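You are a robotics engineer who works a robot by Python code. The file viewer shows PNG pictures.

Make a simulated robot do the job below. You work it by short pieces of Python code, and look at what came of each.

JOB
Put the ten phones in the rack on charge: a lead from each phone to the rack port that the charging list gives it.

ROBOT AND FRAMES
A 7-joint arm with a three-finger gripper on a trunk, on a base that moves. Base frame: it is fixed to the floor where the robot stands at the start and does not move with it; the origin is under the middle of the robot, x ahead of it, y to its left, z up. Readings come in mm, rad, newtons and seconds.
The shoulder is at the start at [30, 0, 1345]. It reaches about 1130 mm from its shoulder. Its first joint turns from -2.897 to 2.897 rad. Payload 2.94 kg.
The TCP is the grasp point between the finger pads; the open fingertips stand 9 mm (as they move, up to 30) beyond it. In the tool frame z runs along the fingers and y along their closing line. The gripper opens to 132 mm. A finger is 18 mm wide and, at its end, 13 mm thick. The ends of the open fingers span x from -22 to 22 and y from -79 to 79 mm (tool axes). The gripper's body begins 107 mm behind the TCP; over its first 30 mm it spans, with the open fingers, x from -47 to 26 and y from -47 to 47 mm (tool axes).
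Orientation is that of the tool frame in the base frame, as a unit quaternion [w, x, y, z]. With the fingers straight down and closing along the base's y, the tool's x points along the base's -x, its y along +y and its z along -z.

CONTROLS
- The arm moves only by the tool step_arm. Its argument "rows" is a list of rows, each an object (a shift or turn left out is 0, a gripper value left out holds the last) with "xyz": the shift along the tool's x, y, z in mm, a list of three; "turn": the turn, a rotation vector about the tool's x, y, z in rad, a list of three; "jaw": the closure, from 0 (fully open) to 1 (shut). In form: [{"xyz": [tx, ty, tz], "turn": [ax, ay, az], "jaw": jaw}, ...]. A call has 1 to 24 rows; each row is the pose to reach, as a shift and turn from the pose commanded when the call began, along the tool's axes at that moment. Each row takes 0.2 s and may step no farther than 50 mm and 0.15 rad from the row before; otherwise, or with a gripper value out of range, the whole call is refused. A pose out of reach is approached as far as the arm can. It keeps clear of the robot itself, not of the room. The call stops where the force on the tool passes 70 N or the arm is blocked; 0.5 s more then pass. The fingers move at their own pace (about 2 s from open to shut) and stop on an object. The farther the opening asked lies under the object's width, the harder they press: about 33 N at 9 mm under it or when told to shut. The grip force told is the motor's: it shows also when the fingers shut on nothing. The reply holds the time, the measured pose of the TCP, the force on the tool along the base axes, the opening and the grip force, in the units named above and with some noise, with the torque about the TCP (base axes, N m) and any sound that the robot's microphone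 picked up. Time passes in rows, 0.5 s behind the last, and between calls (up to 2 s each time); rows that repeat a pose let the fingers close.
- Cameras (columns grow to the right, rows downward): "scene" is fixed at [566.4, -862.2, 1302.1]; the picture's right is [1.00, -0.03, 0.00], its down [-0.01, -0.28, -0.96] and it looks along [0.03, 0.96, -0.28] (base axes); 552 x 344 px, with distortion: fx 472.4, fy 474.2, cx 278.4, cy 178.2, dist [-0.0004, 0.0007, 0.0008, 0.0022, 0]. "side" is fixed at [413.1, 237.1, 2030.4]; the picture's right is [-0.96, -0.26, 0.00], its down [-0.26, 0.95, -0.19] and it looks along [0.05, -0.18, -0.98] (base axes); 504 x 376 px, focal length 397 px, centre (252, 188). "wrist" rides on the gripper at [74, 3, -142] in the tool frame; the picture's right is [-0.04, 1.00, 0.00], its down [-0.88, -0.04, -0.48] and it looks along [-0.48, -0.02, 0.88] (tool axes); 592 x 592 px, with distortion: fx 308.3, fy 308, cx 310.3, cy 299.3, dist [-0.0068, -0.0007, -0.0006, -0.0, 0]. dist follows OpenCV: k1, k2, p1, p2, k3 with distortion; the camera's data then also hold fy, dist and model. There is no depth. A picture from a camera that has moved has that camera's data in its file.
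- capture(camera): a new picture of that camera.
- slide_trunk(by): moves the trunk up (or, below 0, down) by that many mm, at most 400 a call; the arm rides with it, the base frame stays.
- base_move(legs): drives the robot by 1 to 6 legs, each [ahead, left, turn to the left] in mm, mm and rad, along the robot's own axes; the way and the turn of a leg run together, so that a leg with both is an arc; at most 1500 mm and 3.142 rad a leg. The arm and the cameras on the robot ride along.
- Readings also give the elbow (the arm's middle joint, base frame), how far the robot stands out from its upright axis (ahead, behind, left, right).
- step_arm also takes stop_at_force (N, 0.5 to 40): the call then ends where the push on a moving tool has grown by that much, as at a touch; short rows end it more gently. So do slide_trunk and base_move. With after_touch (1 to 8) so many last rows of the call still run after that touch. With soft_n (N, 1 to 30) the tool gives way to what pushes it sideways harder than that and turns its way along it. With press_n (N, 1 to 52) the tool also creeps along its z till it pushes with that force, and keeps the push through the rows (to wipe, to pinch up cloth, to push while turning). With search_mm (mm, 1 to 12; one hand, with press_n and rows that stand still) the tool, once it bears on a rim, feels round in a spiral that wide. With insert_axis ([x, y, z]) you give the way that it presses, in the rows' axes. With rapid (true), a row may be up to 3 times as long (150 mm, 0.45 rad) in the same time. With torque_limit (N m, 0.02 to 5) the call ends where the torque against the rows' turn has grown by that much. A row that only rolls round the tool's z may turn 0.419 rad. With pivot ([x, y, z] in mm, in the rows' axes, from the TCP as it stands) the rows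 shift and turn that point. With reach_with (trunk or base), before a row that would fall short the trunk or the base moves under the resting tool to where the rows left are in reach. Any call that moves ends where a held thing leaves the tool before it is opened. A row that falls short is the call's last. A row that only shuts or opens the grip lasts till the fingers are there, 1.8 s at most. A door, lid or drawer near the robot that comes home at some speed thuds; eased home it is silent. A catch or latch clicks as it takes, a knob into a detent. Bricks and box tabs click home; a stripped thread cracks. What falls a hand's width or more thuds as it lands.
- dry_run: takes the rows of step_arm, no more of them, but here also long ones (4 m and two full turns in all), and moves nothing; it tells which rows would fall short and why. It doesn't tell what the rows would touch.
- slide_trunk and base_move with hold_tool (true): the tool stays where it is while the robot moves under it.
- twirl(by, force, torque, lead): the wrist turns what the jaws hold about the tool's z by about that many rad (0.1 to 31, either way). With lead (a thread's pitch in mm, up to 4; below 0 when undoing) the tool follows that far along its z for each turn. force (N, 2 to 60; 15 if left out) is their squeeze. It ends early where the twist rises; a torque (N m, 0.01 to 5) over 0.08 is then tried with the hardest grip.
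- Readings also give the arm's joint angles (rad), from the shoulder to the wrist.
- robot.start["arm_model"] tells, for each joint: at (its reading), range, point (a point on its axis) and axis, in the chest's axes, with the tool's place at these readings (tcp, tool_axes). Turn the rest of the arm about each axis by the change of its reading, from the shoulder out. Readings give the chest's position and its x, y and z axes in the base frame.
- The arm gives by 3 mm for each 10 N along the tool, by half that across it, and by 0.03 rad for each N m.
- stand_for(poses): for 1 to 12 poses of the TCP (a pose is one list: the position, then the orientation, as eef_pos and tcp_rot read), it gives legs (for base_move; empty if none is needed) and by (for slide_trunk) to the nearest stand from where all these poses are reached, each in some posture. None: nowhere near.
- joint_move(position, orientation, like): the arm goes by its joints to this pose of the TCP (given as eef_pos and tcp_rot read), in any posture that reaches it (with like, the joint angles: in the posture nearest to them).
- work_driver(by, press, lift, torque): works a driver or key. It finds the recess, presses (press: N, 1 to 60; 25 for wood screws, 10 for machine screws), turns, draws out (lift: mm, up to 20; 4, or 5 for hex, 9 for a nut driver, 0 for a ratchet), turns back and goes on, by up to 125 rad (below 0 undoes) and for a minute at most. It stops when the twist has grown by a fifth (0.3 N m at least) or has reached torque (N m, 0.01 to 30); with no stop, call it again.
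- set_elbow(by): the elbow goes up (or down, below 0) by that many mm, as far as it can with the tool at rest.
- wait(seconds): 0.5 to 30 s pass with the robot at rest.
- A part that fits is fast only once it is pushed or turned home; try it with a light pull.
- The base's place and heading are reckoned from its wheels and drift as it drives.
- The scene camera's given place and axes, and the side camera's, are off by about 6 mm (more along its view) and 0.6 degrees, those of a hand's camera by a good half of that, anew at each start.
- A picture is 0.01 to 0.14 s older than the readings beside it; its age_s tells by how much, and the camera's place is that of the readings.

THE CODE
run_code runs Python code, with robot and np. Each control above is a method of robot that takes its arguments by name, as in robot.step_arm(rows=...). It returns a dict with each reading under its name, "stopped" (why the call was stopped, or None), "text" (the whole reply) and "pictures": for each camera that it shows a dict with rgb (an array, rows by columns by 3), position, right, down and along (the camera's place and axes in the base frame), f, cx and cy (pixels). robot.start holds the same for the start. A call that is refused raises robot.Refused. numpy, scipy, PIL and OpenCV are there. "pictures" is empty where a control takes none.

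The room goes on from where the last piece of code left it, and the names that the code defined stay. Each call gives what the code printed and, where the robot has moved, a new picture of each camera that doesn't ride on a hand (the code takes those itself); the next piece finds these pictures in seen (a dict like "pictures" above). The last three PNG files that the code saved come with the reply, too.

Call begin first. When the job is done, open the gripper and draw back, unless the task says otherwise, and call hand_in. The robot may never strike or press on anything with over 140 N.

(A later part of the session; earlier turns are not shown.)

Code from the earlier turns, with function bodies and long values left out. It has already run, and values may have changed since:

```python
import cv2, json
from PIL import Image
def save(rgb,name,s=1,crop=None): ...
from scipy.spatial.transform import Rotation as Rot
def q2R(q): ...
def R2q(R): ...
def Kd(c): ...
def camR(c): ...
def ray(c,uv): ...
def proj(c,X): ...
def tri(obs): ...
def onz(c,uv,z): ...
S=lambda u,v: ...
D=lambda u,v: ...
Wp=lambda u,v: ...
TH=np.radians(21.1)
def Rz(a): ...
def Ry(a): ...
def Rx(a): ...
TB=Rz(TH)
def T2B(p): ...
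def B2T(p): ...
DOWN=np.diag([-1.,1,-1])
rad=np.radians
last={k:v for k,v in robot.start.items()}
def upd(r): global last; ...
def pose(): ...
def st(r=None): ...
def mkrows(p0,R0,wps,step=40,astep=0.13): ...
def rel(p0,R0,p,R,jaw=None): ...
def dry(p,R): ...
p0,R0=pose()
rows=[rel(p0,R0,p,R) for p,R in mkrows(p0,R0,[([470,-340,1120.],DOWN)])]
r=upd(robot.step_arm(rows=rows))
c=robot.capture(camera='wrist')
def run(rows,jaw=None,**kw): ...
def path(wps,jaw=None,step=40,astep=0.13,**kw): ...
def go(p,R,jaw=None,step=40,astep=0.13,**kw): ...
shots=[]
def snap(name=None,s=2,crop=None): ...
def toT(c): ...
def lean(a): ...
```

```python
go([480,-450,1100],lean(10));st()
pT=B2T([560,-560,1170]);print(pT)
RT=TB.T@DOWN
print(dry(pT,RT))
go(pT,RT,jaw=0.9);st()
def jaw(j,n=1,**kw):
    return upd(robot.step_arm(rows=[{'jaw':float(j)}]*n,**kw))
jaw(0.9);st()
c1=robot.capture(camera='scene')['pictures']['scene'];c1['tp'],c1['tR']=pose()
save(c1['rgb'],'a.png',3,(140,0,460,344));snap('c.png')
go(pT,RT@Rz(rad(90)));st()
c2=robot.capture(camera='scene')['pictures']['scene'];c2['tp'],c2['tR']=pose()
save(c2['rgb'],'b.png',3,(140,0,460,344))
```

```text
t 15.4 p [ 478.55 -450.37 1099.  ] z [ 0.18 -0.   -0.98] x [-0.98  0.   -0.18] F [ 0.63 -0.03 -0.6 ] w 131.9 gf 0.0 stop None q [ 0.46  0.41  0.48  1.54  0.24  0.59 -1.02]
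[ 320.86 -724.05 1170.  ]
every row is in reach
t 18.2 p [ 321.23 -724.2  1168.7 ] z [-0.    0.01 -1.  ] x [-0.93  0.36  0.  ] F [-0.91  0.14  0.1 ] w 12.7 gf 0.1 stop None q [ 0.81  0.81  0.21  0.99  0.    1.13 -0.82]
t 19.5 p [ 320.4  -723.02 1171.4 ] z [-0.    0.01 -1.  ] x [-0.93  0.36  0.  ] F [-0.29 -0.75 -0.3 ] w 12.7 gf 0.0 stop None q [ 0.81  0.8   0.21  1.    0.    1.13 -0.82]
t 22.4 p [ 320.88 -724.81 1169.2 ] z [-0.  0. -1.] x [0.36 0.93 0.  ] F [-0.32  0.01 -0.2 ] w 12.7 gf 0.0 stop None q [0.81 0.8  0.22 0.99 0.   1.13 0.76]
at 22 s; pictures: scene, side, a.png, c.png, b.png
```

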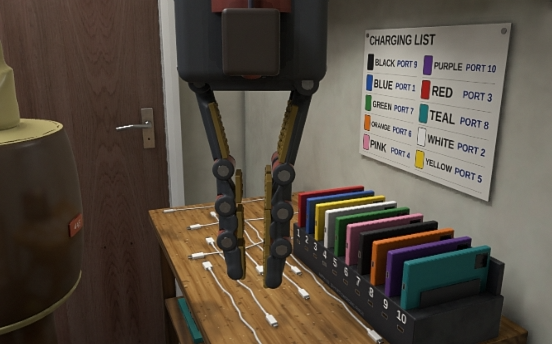

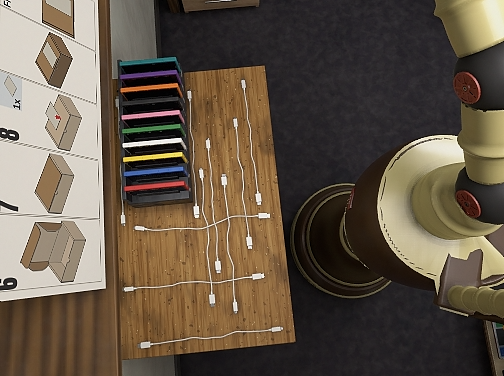

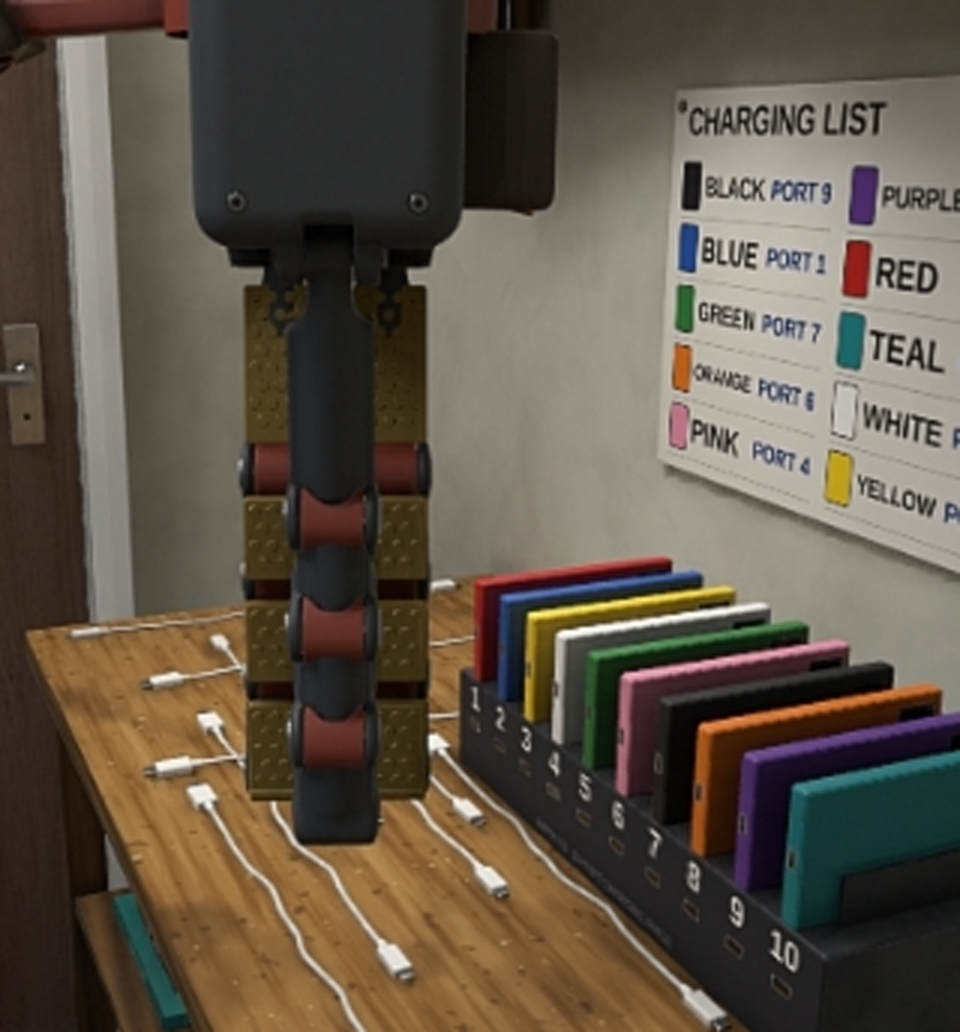

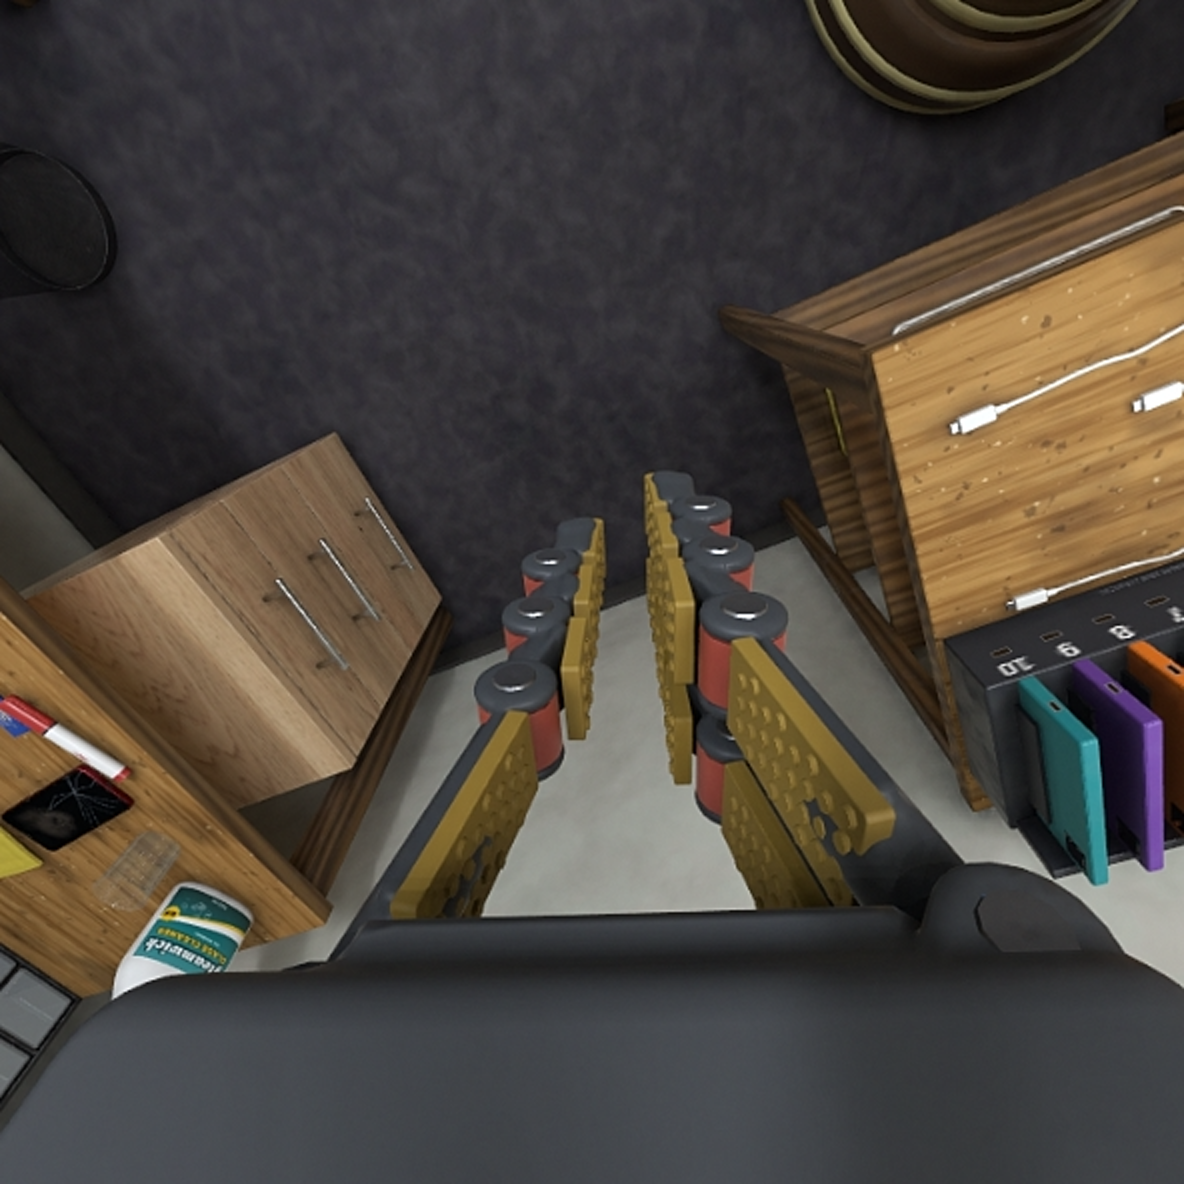

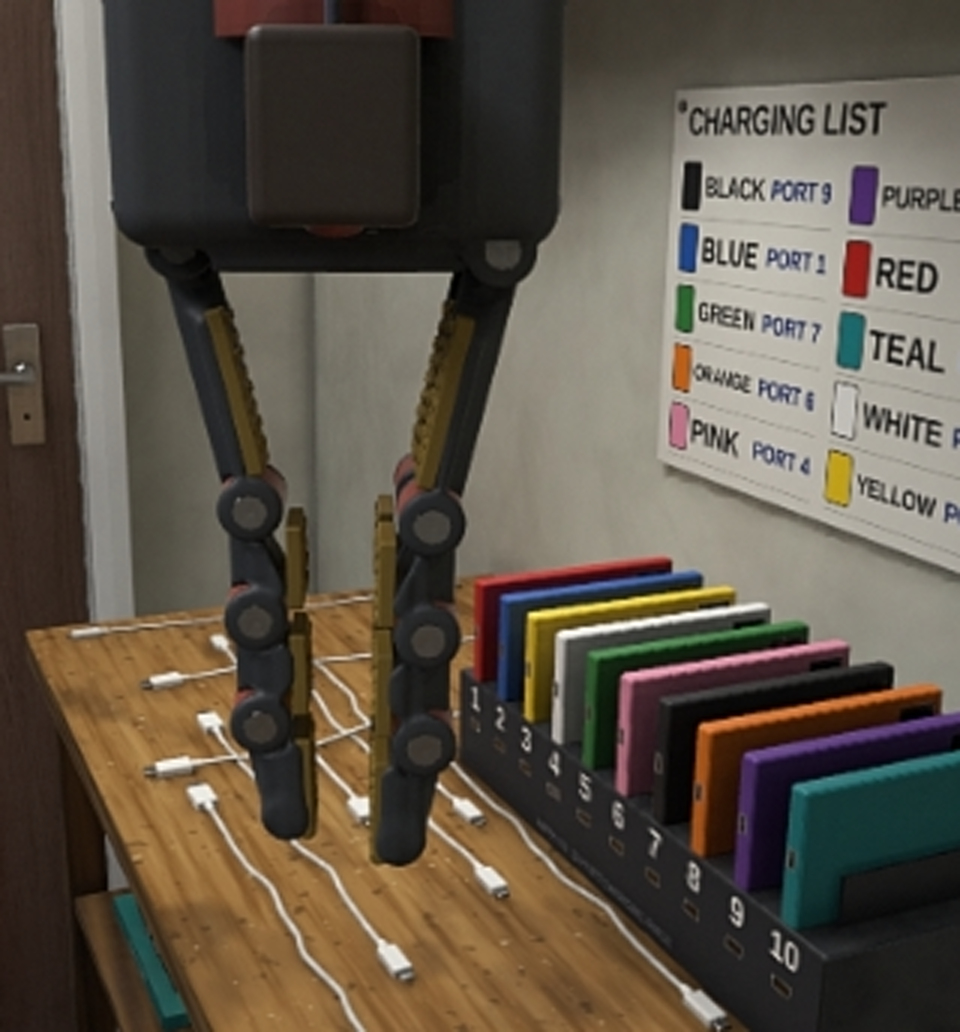

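```python
go([480,-450,1100],lean(10));st()
A=[]
for k in range(12):
    r=upd(robot.wait(seconds=0.5));p,R=pose()
    A.append(np.r_[p,np.degrees(Rot.from_matrix(lean(10).T@R).as_rotvec()),B2T(r['contact_force']),r['gripper_width'],r['chest position']])
A=np.array(A);print(A);print(A.std(0));print(r['text'])
print(robot.capture(camera='wrist')['pictures']['wrist']['position'],robot.capture(camera='wrist')['pictures']['wrist']['position'],r['eef_pos'])
```

```text
t 25.9 p [ 481.24 -451.19 1097.5 ] z [ 0.18 -0.   -0.98] x [-0.98  0.   -0.18] F [ 0.3  -0.33 -0.6 ] w 12.7 gf 0.1 stop None q [ 0.46  0.4   0.53  1.5   0.23  0.59 -1.01]
[[ 481.27 -451.1  1097.7     0.01   -0.04    0.04    0.27    0.43   -0.3    12.7     6.4    -1.1  1347.5 ]
 [ 481.07 -451.35 1097.7     0.01   -0.04    0.04   -0.24    0.2     0.4    12.7     6.3    -1.2  1347.5 ]
 [ 481.07 -451.35 1097.7     0.01   -0.04    0.04   -0.11    0.26    0.4    12.7     6.3    -1.2  1347.5 ]
 [ 481.07 -451.35 1097.7     0.01   -0.04    0.04    0.15   -0.17   -0.1    12.7     6.3    -1.2  1347.5 ]
 [ 481.07 -451.35 1097.7     0.01   -0.04    0.04    0.24    0.34    0.1    12.7     6.3    -1.2  1347.5 ]
 [ 481.07 -451.35 1097.7     0.01   -0.04    0.04   -0.21    0.83    0.6    12.7     6.3    -1.2  1347.5 ]
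 [ 481.07 -451.35 1097.7     0.01   -0.04    0.04   -0.88   -0.62    0.1    12.7     6.3    -1.2  1347.5 ]
 [ 481.07 -451.35 1097.7     0.01   -0.04    0.04   -0.21    0.29    0.4    12.7     6.3    -1.2  1347.5 ]
 [ 481.07 -451.35 1097.7     0.01   -0.04    0.04   -0.04   -0.09    0.     12.7     6.3    -1.2  1347.5 ]
 [ 481.07 -451.35 1097.7     0.01   -0.04    0.04    0.66    0.6     0.5    12.7     6.3    -1.2  1347.5 ]
 [ 481.07 -451.35 1097.7     0.01   -0.04    0.04   -0.35   -0.08   -0.9    12.7     6.3    -1.2  1347.5 ]
 [ 481.07 -451.35 1097.7     0.01   -0.04    0.04    0.06   -0.13    0.6    12.7     6.3    -1.2  1347.5 ]]
[0.06 0.07 0.   0.   0.   0.   0.37 0.38 0.42 0.   0.03 0.03 0.  ]
time: 32.0
eef_pos: [611.3, -247.9, 1097.7]
tcp_rot: [0.086, -0.182, 0.979, 0.016]
contact_force: [0.1, -0.1, 0.6]
mean force: [0.07, -0.01, -0.2]
wrist_torque: [-0.04, 0.0, 0.01]
gripper_width: 12.7
gripper_force: 0.0
joint angles: [0.457, 0.401, 0.534, 1.501, 0.234, 0.592, -1.012]
elbow: [290.0, -128.0, 1656.1]
trunk travel left (down, up): [-412.0, 128.0]
robot x, y, heading: [0.8, -0.6, 0.003]
stands out: [641.0, 270.0, 271.0, 327.0]
chest position: [6.3, -1.2, 1347.5]
chest axes: [[1.0, 0.0, -0.0049], [0.0, 1.0, 0.0011], [0.0049, -0.0011, 1.0]]
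[ 519.2 -279.8 1227. ] [ 519.2 -279.8 1227. ] [611.3, -247.9, 1097.7]
at 32 s; pictures: scene, side
```

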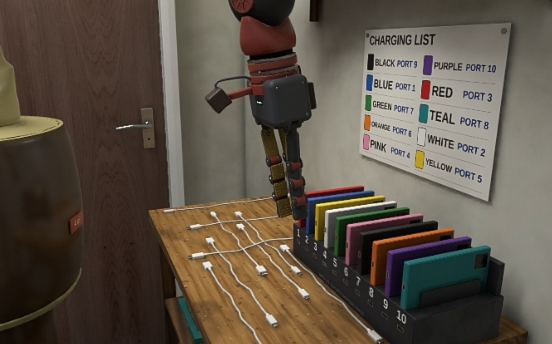

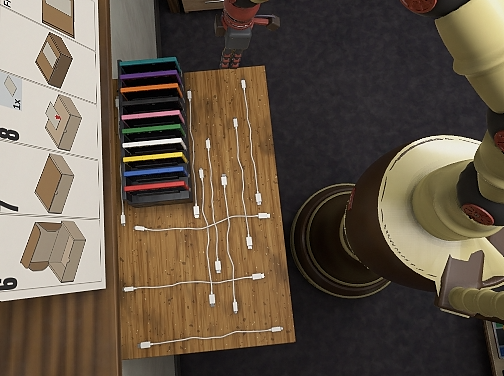

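```python
def wait(s=0.5): return upd(robot.wait(seconds=s))
def RP(a): return Rx(-rad(90))@lean(a)   # hand from the left
print(RP(20))
cal=[]
def calshot(p,R,name=None):
    go(p,R);wait(0.7);st();cal.append(snap(name))
jaw(0.3)
calshot([500,-400,1060],lean(15))
calshot([560,-430,950],lean(40))
calshot([560,-260,950],lean(40),'a.png')
calshot([480,-300,1000],lean(50))
for a in (50,20): print(dry([540,-340,1000],RP(a)))
calshot([520,-340,1020],Rx(-rad(45))@lean(50))
calshot([530,-380,1000],RP(50),'b.png')
calshot([530,-280,1000],RP(25),'c.png')
```

```text
[[-0.94  0.    0.34]
 [-0.34  0.   -0.94]
 [-0.   -1.   -0.  ]]
t 35.8 p [ 500.09 -401.77 1060.3 ] z [ 0.26 -0.   -0.97] x [-0.97  0.   -0.26] F [ 0.27 -0.42  0.1 ] w 92.6 gf 0.0 stop None q [ 0.4   0.37  0.63  1.55  0.44  0.43 -1.16]
t 38.4 p [ 560.19 -429.35  949.4 ] z [ 0.65  0.   -0.76] x [-0.76  0.   -0.65] F [-0.39  0.37  0.7 ] w 92.6 gf 0.1 stop None q [ 0.5   0.38  1.29  0.94  1.52  0.52 -2.25]
t 41.3 p [ 558.45 -258.58  950.3 ] z [ 0.64  0.   -0.76] x [-0.76 -0.   -0.64] F [-0.47  0.18 -0.1 ] w 92.6 gf 0.0 stop None q [ 0.24  0.04  1.67  1.02  2.01  0.42 -2.54]
t 43.1 p [ 480.23 -300.75  999.9 ] z [ 0.76 -0.01 -0.65] x [-0.65 -0.   -0.76] F [-0.15  0.17 -0.2 ] w 92.6 gf 0.1 stop None q [ 0.5  -0.12  1.68  1.23  1.98  0.68 -2.72]
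would fall short: row 1 (row 1: joint 3, 7 at its end (1 is at the shoulder); short by 64.0 mm and 1.414 rad; another posture of the arm reaches the last pose; with reach_with the robot looks for a place from which the rows are in reach)
would fall short: row 1 (row 1: joint 3, 7 at its end (1 is at the shoulder); short by 63.0 mm and 1.466 rad; another posture of the arm reaches the last pose; with reach_with the robot looks for a place from which the rows are in reach)
t 45.2 p [ 490.67 -309.81 1004.9 ] z [ 0.76 -0.11 -0.64] x [-0.65 -0.13 -0.75] F [ 0.64 -0.57  0.1 ] w 92.6 gf 0.0 stop None q [ 0.45 -0.14  1.68  1.26  2.21  0.64 -3.  ]
t 46.6 p [ 491.31 -310.92 1006.  ] z [ 0.76 -0.11 -0.64] x [-0.65 -0.13 -0.75] F [-0.56  0.22  0.9 ] w 92.6 gf 0.1 stop None q [ 0.45 -0.14  1.68  1.26  2.2   0.64 -3.  ]
t 47.9 p [ 491.35 -311.36 1005.9 ] z [ 0.76 -0.11 -0.64] x [-0.65 -0.13 -0.75] F [ 0.6  -0.12  0.1 ] w 92.6 gf 0.0 stop None q [ 0.44 -0.14  1.68  1.26  2.21  0.63 -3.01]
at 48 s; pictures: scene, side, a.png, b.png, c.png
```

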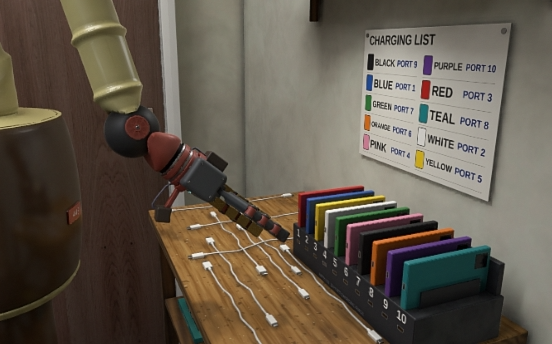

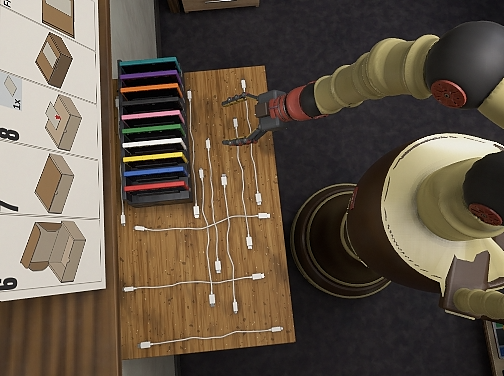

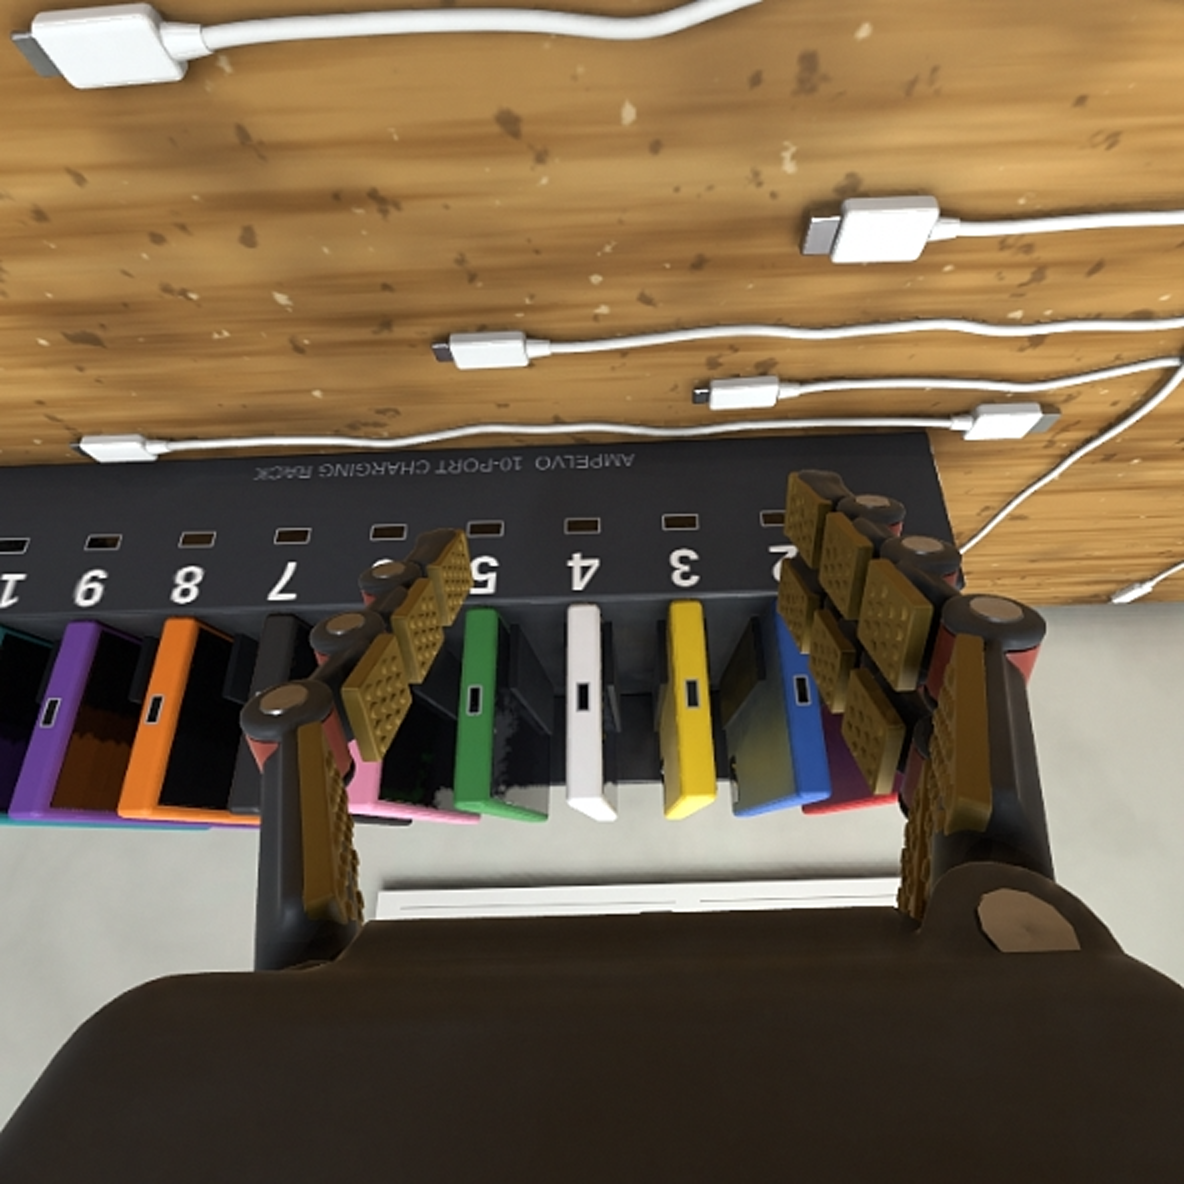

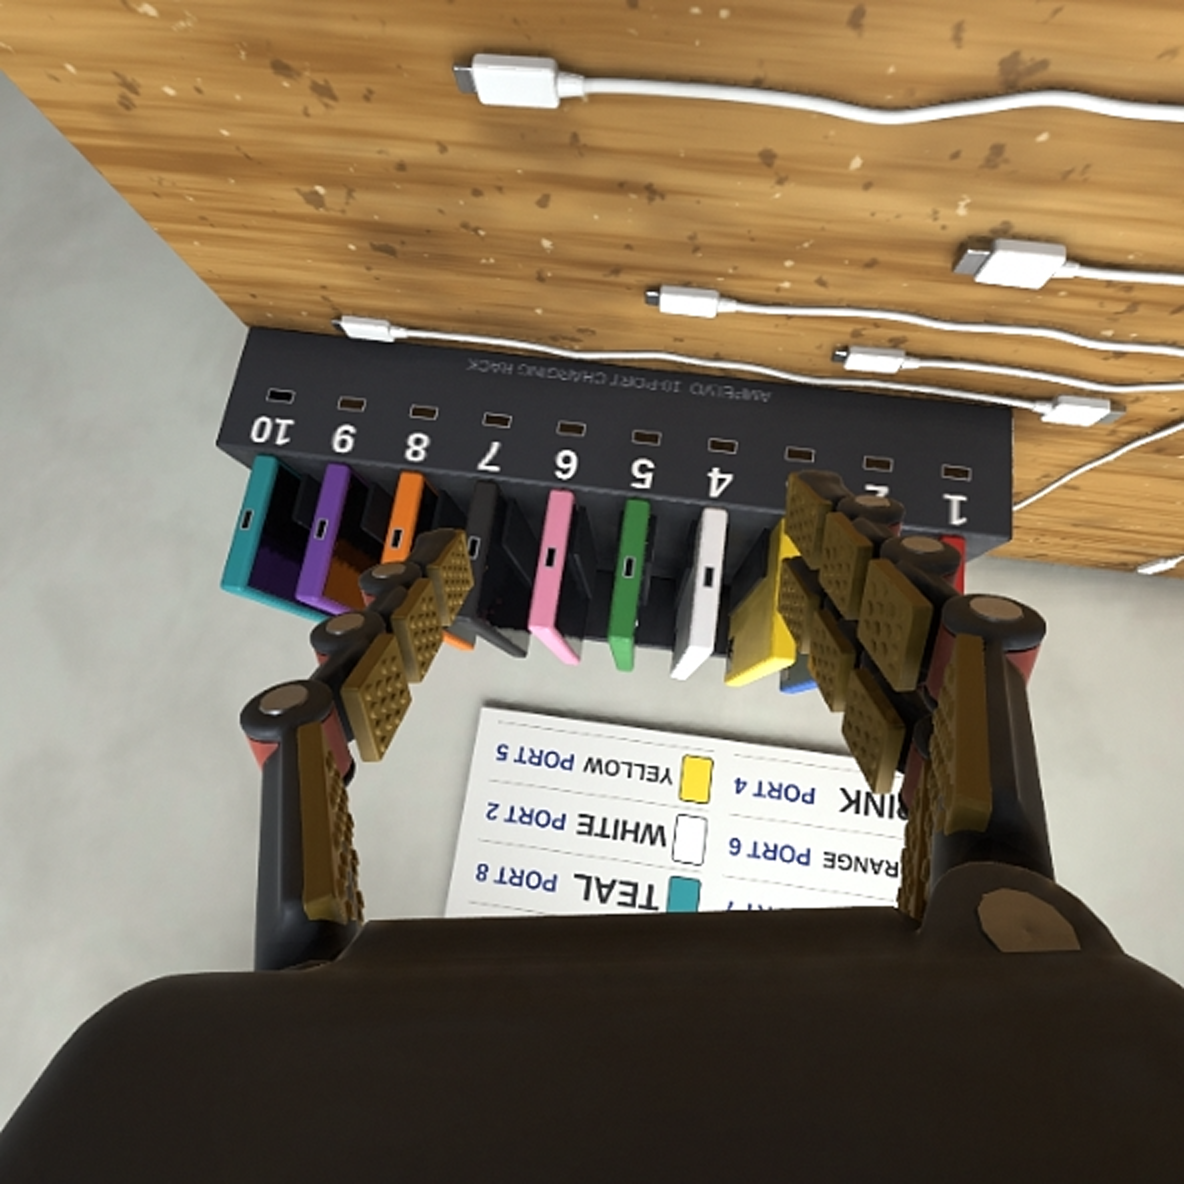

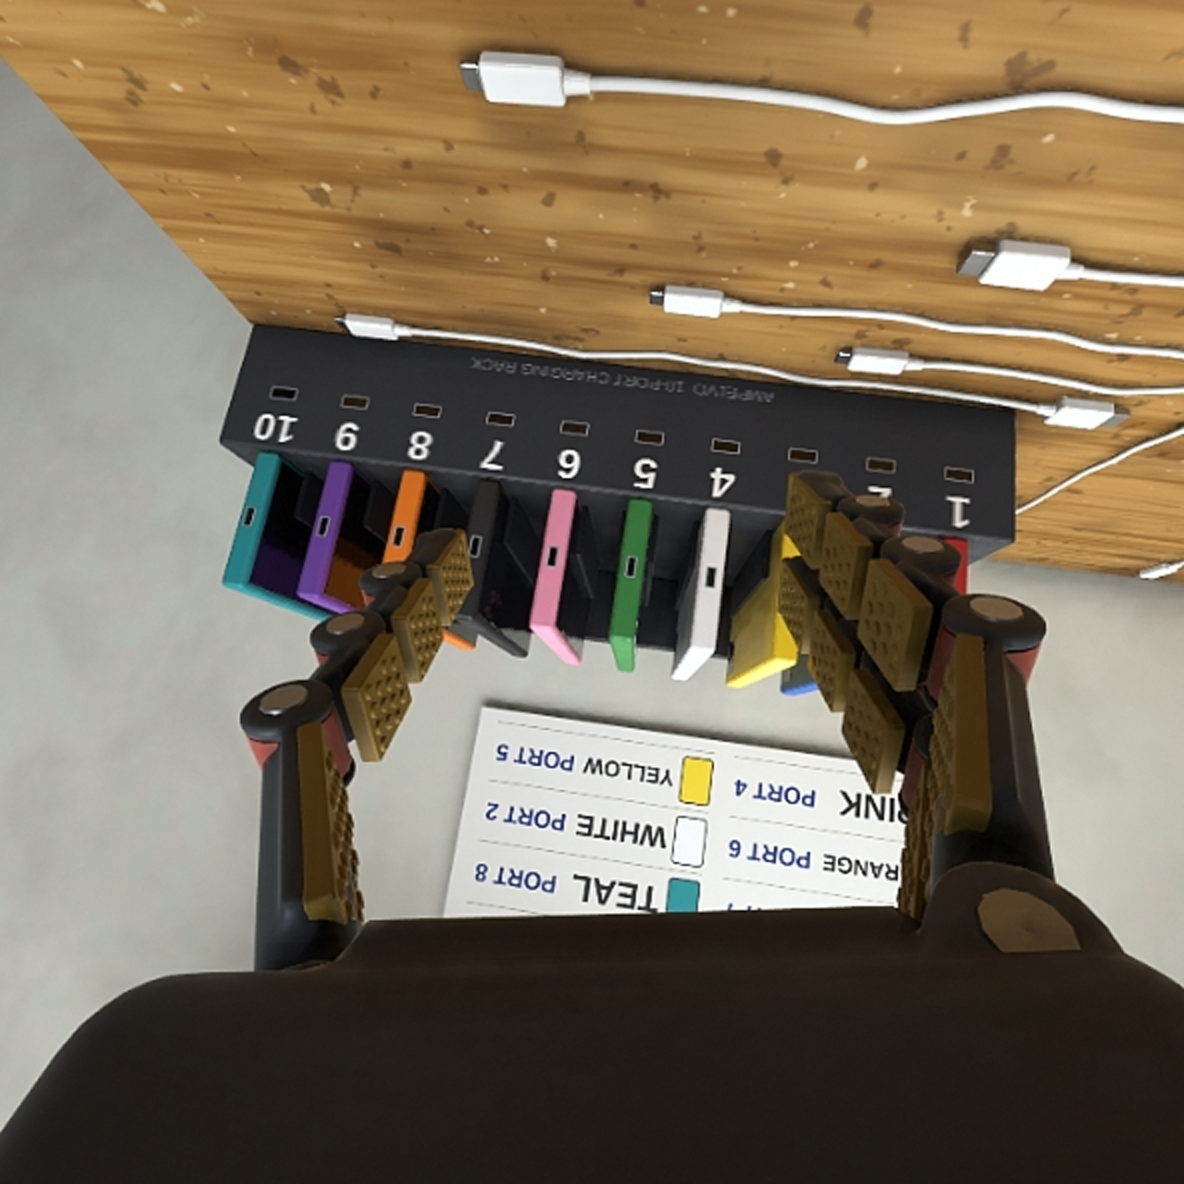

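```python
print(last['text'])
class Short(Exception): pass
def dryp(wps):
    p0,R0=pose()
    rows=mkrows(p0,R0,wps,step=150,astep=0.5)
    if len(rows)>24: rows=mkrows(p0,R0,wps,step=400,astep=1.0)
    return robot.dry_run(rows=[rel(p0,R0,p,R) for p,R in rows])['text']
def run(rows,jaw=None,**kw):
    r=None
    while rows:
        p0,R0=pose()
        ch,rows=rows[:24],rows[24:]
        r=upd(robot.step_arm(rows=[rel(p0,R0,p,R,jaw) for p,R in ch],**kw))
        if r['stopped']:
            if 'stop_at_force' in kw: return r
            st();raise Short('STOPPED '+str(r['stopped']))
        p1,R1=pose()
        if np.linalg.norm(p1-ch[-1][0])>8 or Rot.from_matrix(R1.T@ch[-1][1]).magnitude()>0.05:
            st();raise Short(r['text'])
    return r
def path(wps,jaw=None,step=40,astep=0.13,check=True,**kw):
    p0,R0=pose()
    if check:
        t=dryp(wps)
        if 'every row' not in t: raise Short(t)
    return run(mkrows(p0,R0,wps,step,astep),jaw,**kw)
go([500,-330,1080],lean(15));st()
go([500,-330,1080],DOWN);st()
for v in(-160,-330,-500):
    print(v,dryp([([530,v,1050],Rx(-rad(45))@lean(10)),([590,v,968],RP(10))]))
    print(v,'R-',dryp([([530,v,1050],Rx(rad(45))@lean(10)),([590,v,968],Rx(rad(90))@lean(10))]))
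```

```text
time: 47.9
eef_pos: [570.5, -113.6, 1005.9]
tcp_rot: [0.423, -0.203, 0.883, 0.0]
contact_force: [0.6, 0.1, 0.1]
mean force: [-0.19, 0.12, -0.53]
wrist_torque: [-0.01, 0.01, -0.01]
gripper_width: 92.6
gripper_force: 0.0
joint angles: [0.443, -0.145, 1.679, 1.262, 2.21, 0.634, -3.009]
elbow: [202.1, -82.1, 1554.5]
trunk travel left (down, up): [-430.0, 110.0]
robot x, y, heading: [0.8, -0.6, 0.003]
stands out: [614.0, 270.0, 273.0, 270.0]
chest position: [4.4, 0.4, 1365.5]
chest axes: [[1.0, 0.0, -0.0033], [0.0, 1.0, 0.0002], [0.0033, -0.0002, 1.0]]
t 49.5 p [ 501.06 -327.86 1079.7 ] z [ 0.26  0.   -0.97] x [-0.97 -0.   -0.26] F [-0.53 -0.55  0.3 ] w 92.6 gf 0.0 stop None q [ 0.3   0.59  0.08  2.04  0.65  0.27 -1.29]
t 50.7 p [ 498.33 -331.63 1081.8 ] z [-0.01 -0.   -1.  ] x [-1.    0.    0.01] F [ 0.7 -0.7  0.2] w 92.6 gf 0.1 stop None q [ 0.23  0.7  -0.03  1.93 -0.01  0.54 -0.58]
-160 every row is in reach
-160 R- every row is in reach
-330 every row is in reach
-330 R- would fall short: row 4 (row 4: joint 6 at its end (1 is at the shoulder); short by 11.0 mm and 0.087 rad; no clear posture reaches the last pose from here; it does with the base 100.0 mm ahead and 0.0 to the left; it does with the tool turned by [-0.506, -0.105, 0.0] rad about the base axes; with reach_with the robot looks for a place from which the rows are in reach)
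-500 every row is in reach
-500 R- would fall short: row 3, 4 (row 3: the arm is stretched; short by 28.0 mm and 0.227 rad; no clear posture reaches the last pose from here; it does with the base 141.0 mm ahead and -141.0 to the left and the trunk moved by -150.0; with reach_with the robot looks for a place from which the rows are in reach)
at 51 s; pictures: scene, side
```

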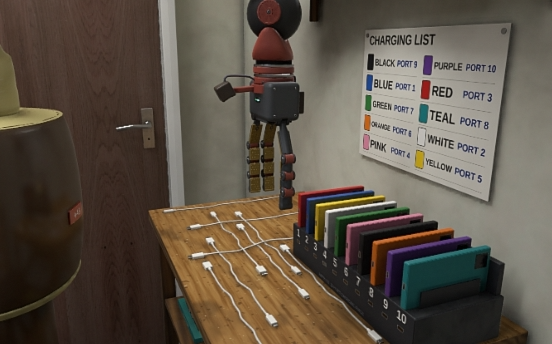

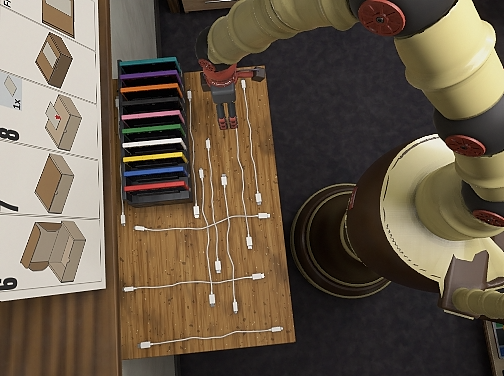

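```python
go([480,-330,1220],DOWN)
upd(robot.slide_trunk(by=-120));st();print(last['chest position'])
calshot([500,-330,1060],Rx(-rad(45))@lean(20))
calshot([530,-400,1020],RP(40),'a.png')
calshot([550,-450,1000],RP(20),'b.png')
calshot([550,-300,1000],RP(20))
calshot([500,-330,1060],Rx(-rad(45))@lean(20))
calshot([500,-330,1080],DOWN)
calshot([520,-300,1050],Rx(rad(45))@lean(20),'c.png')
calshot([500,-330,1080],DOWN)
```

```text
t 54.1 p [ 479.76 -330.58 1099.5 ] z [ 0. -0. -1.] x [-1. -0. -0.] F [ 0.36  0.93 -0.4 ] w 92.6 gf 0.1 stop None q [ 0.25  0.48 -0.09  1.97  0.    0.78 -0.62]
[4.7, 0.4, 1246.2]
t 57.3 p [ 500.91 -331.88 1058.3 ] z [ 0.34 -0.67 -0.66] x [-0.94 -0.24 -0.24] F [ 0.5  -0.09 -0.1 ] w 92.6 gf 0.1 stop None q [-0.01  0.24  0.33  2.19 -2.06  0.61  1.44]
t 60.6 p [ 529.61 -398.9  1020.5 ] z [ 0.64 -0.77 -0.  ] x [-0.77 -0.64 -0.01] F [ 0.17 -0.39  0.9 ] w 92.6 gf 0.0 stop None q [ 0.14  0.58  0.69  1.92 -2.78  1.61  1.59]
t 62.5 p [ 549.61 -450.67  999.5 ] z [ 0.34 -0.94  0.01] x [-0.94 -0.34  0.01] F [ 0.21 -0.83  0.3 ] w 92.6 gf 0.0 stop None q [ 0.04  0.72  0.61  1.7  -2.33  1.5   1.48]
t 64.9 p [ 550.87 -297.13 1002.1 ] z [ 0.34 -0.94 -0.  ] x [-0.94 -0.34  0.  ] F [-0.42 -0.27  0.4 ] w 92.6 gf 0.2 stop None q [-0.29  0.66  0.66  1.77 -2.    1.55  1.53]
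t 68.1 p [ 497.82 -332.94 1059.8 ] z [ 0.34 -0.66 -0.67] x [-0.94 -0.24 -0.25] F [-0.43  0.27 -0.1 ] w 92.6 gf 0.1 stop None q [-0.    0.15  0.5   2.1  -2.05  0.59  1.43]
t 71.5 p [ 501.9  -329.58 1079.6 ] z [-0. -0. -1.] x [-1. -0.  0.] F [0.54 0.01 0.  ] w 92.6 gf 0.0 stop None q [ 0.23  0.54 -0.13  1.94  0.    0.79 -0.6 ]
t 74.1 p [ 519.54 -300.26 1050.  ] z [ 0.34  0.67 -0.66] x [-0.94  0.24 -0.24] F [-0.24  1.06 -0.6 ] w 92.6 gf 0.1 stop None q [ 0.5   0.75 -0.05  1.8   0.84  1.2  -1.27]
t 76.6 p [ 500.16 -329.66 1080.4 ] z [ 0. -0. -1.] x [-1. -0. -0.] F [-0.17  0.39 -0.6 ] w 92.6 gf 0.1 stop None q [ 0.23  0.51 -0.08  1.92  0.01  0.79 -0.6 ]
at 77 s; pictures: scene, side, a.png, b.png, c.png
```

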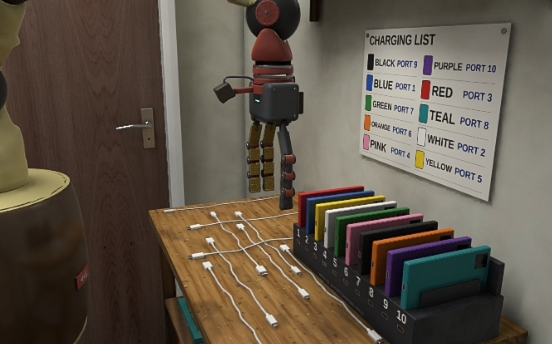

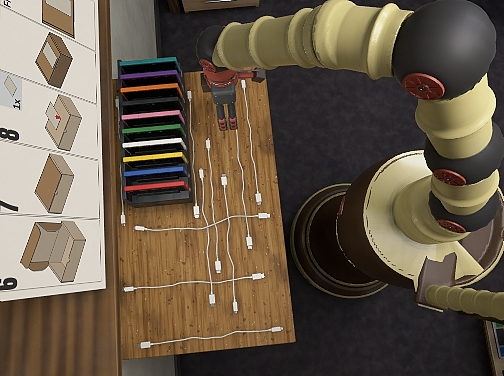

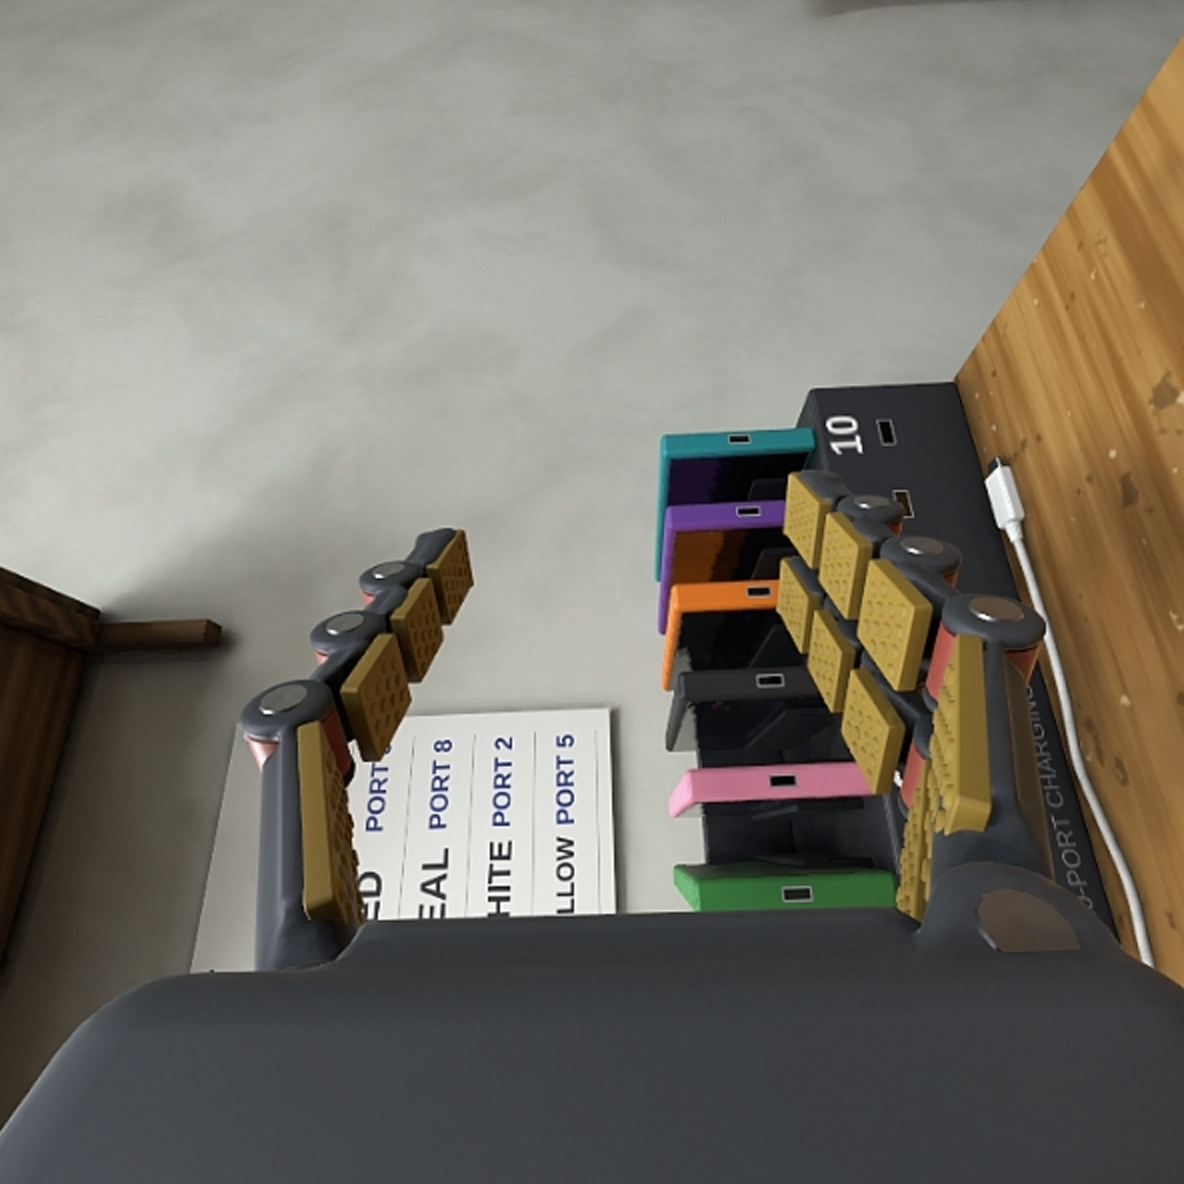

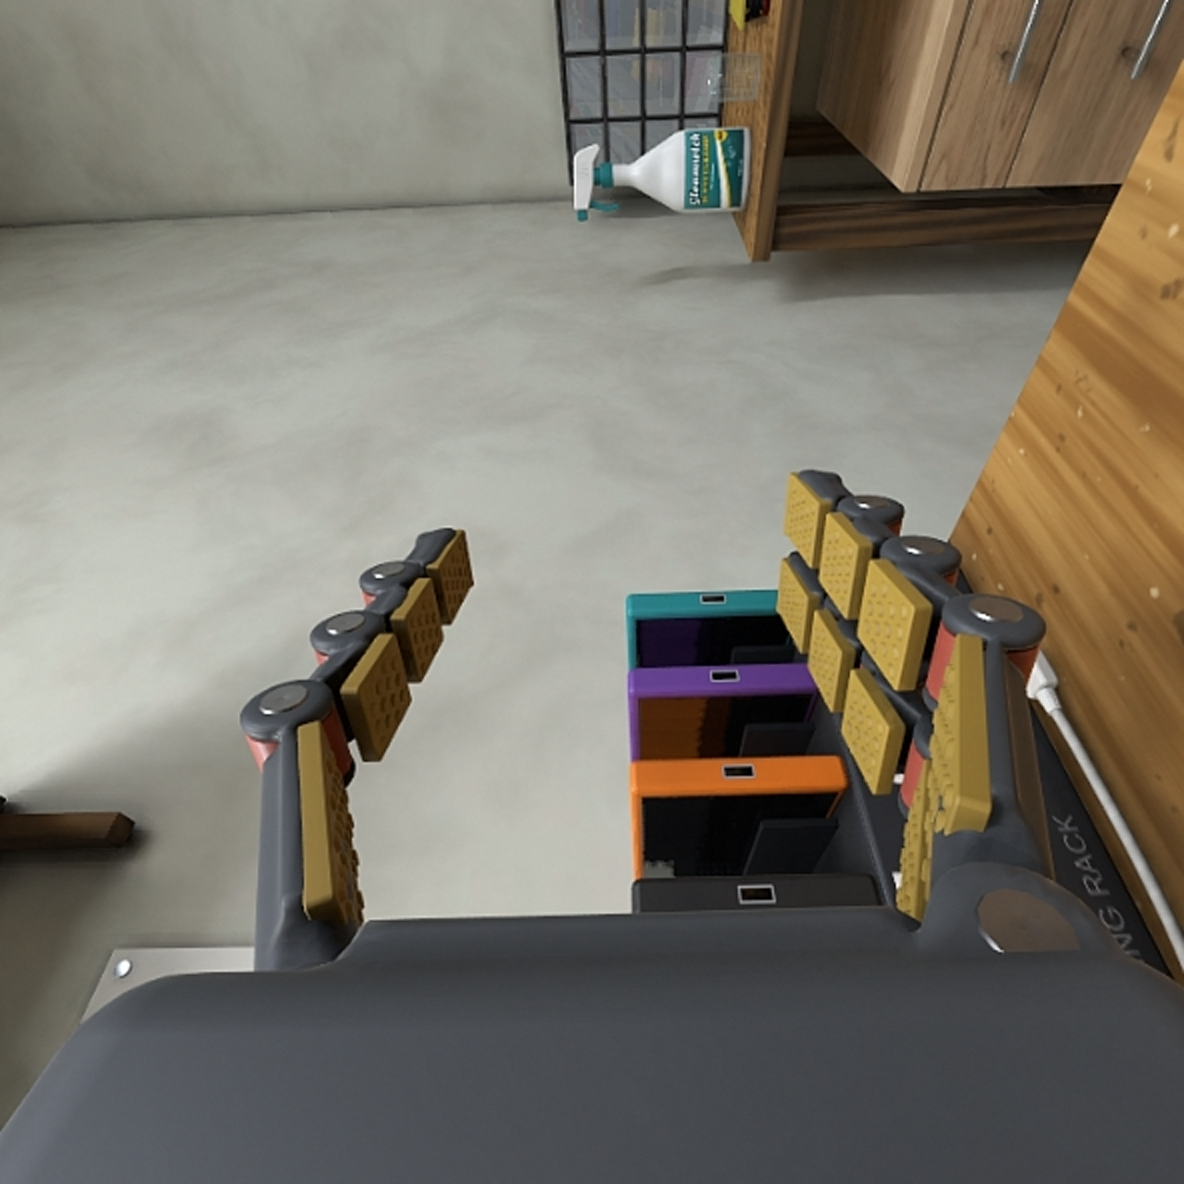

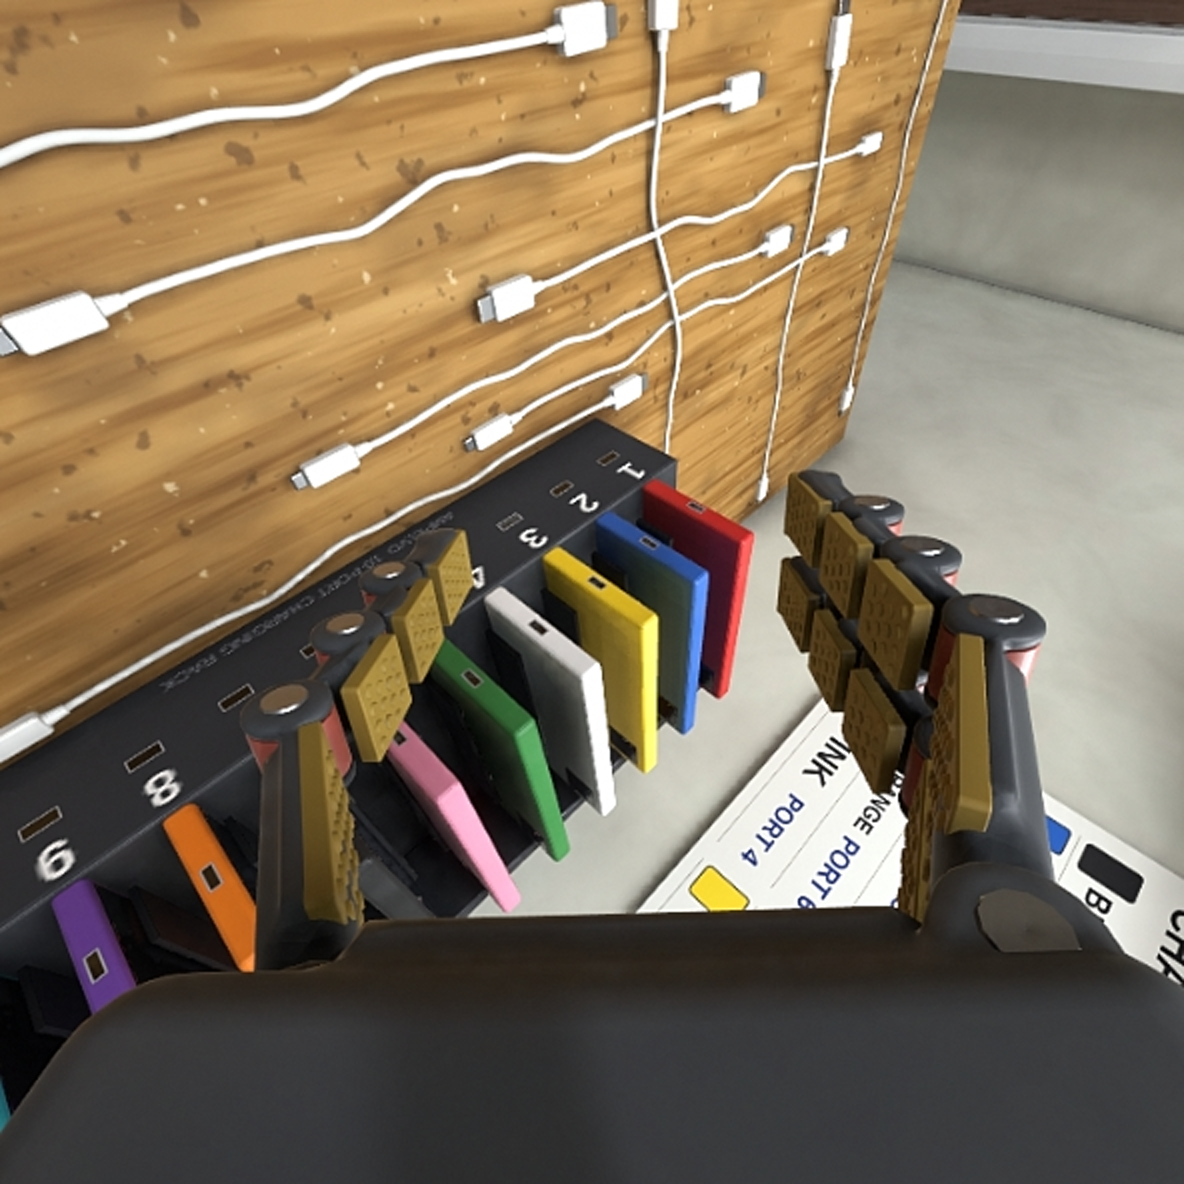

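```python
Rs=[];ps=[]
for c in shots:
    t=toT(c);Rs.append(c['tR'].T@camR(t));ps.append(c['tR'].T@(t['position']-c['tp']))
HR0=Rot.from_matrix(np.array(Rs)).mean().as_matrix();Hp0=np.mean(ps,0);print(Hp0,np.std(ps,0),HR0)
HR,Hp=HR0.copy(),Hp0.copy()
for c in shots:   # finer tool pose from the camera axes (4 decimals)
    t=toT(c);c['cR']=Rot.from_matrix(camR(t)).as_matrix();c['tR2']=c['cR']@HR0.T
def snap(name=None,s=2,crop=None):
    c=dict(robot.capture(camera='wrist')['pictures']['wrist'])
    t=toT(c);c['cR']=Rot.from_matrix(camR(t)).as_matrix();c['tR2']=c['cR']@HR0.T
    c['tp']=t['position']-c['tR2']@Hp0;c['tR']=c['tR2'];c['w']=last['gripper_width']
    shots.append(c)
    if name: save(c['rgb'],name,s,crop)
    return len(shots)-1
def cam(i,HR_=None,Hp_=None,tool=False):
    c=shots[i];hr=HR if HR_ is None else HR_;hp=Hp if Hp_ is None else Hp_
    if tool: R,p=hr,hp
    else: R=c['tR2']@hr;p=c['tp']+c['tR2']@hp
    return dict(rgb=c['rgb'],position=p,right=R[:,0],down=R[:,1],along=R[:,2],f=c['f'],fy=c['fy'],cx=c['cx'],cy=c['cy'],dist=c['dist'])
def proj(c,X):
    X=np.atleast_2d(np.array(X,float));Y=(X-c['position'])@camR(c)
    x,y=Y[:,0]/Y[:,2],Y[:,1]/Y[:,2];k1,k2,p1,p2,k3=c.get('dist',np.zeros(5));r2=x*x+y*y
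    g=1+k1*r2+k2*r2*r2+k3*r2**3
    xd=x*g+2*p1*x*y+p2*(r2+2*x*x);yd=y*g+p1*(r2+2*y*y)+2*p2*x*y
    return np.c_[c['f']*xd+c['cx'],c.get('fy',c['f'])*yd+c['cy']]
def rect(c,O,e1,e2,h1,h2,ppm,interp=cv2.INTER_CUBIC):
    a=np.arange(-round(h1*ppm),round(h1*ppm)+1)/ppm;b=np.arange(-round(h2*ppm),round(h2*ppm)+1)/ppm
    A,B=np.meshgrid(a,b);X=np.array(O,float)+A.reshape(-1,1)*np.array(e1,float)+B.reshape(-1,1)*np.array(e2,float)
    uv=proj(c,X).reshape(len(b),len(a),2).astype(np.float32)
    return cv2.remap(c['rgb'],uv[...,0],uv[...,1],interp)
for i in (3,4,5,6): print(i,shots[i]['tp'])
X=lambda u,v:((u+.5)/2-.5,(v+.5)/2-.5)
print(tri([(cam(4),X(792,477)),(cam(5),X(1042,461))]),tri([(cam(5),X(233,493)),(cam(6),X(472,486))]),tri([(cam(4),X(338,494)),(cam(5),X(589,478)),(cam(6),X(834,471))]))
print(tri([(cam(4),X(515,645)),(cam(5),X(786,628))]),tri([(cam(5),X(209,646)),(cam(6),X(465,642))]),tri([(cam(4),X(128,658)),(cam(5),X(397,641)),(cam(6),X(660,635))]))
im=[rect(cam(i),[619,-340,935],[0,-1,0],[0,0,-1],210,85,3) for i in (4,5,6)]
Image.fromarray(np.vstack(im)).save('a.png');print(cal)
```

```text
[  73.69    1.88 -143.22] [0.89 0.96 1.16] [[-0.04 -0.88 -0.48]
 [ 1.   -0.04 -0.02]
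 [ 0.   -0.48  0.88]]
3 [ 482.79 -220.49 1081.9 ]
4 [ 542.14 -228.92  968.4 ]
5 [ 539.58 -341.12  971.7 ]
6 [ 539.33 -449.81  970.3 ]
(array([ 637.36, -155.3 ,  889.44]), [0.2, 0.2]) (array([ 632.77, -518.4 ,  890.56]), [0.3, 0.3]) (array([ 634.25, -357.49,  890.08]), [0.4, 0.3, 0.1])
(array([ 636.35, -276.98,  961.56]), [0.1, 0.1]) (array([ 634.04, -518.84,  961.16]), [0.6, 0.6]) (array([ 632.95, -438.05,  961.98]), [0.5, 0.4, 0.1])
[8, 9, 10, 11, 12, 13, 14, 15, 16, 17, 18, 19, 20, 21, 22]
at 77 s; pictures: a.png
```

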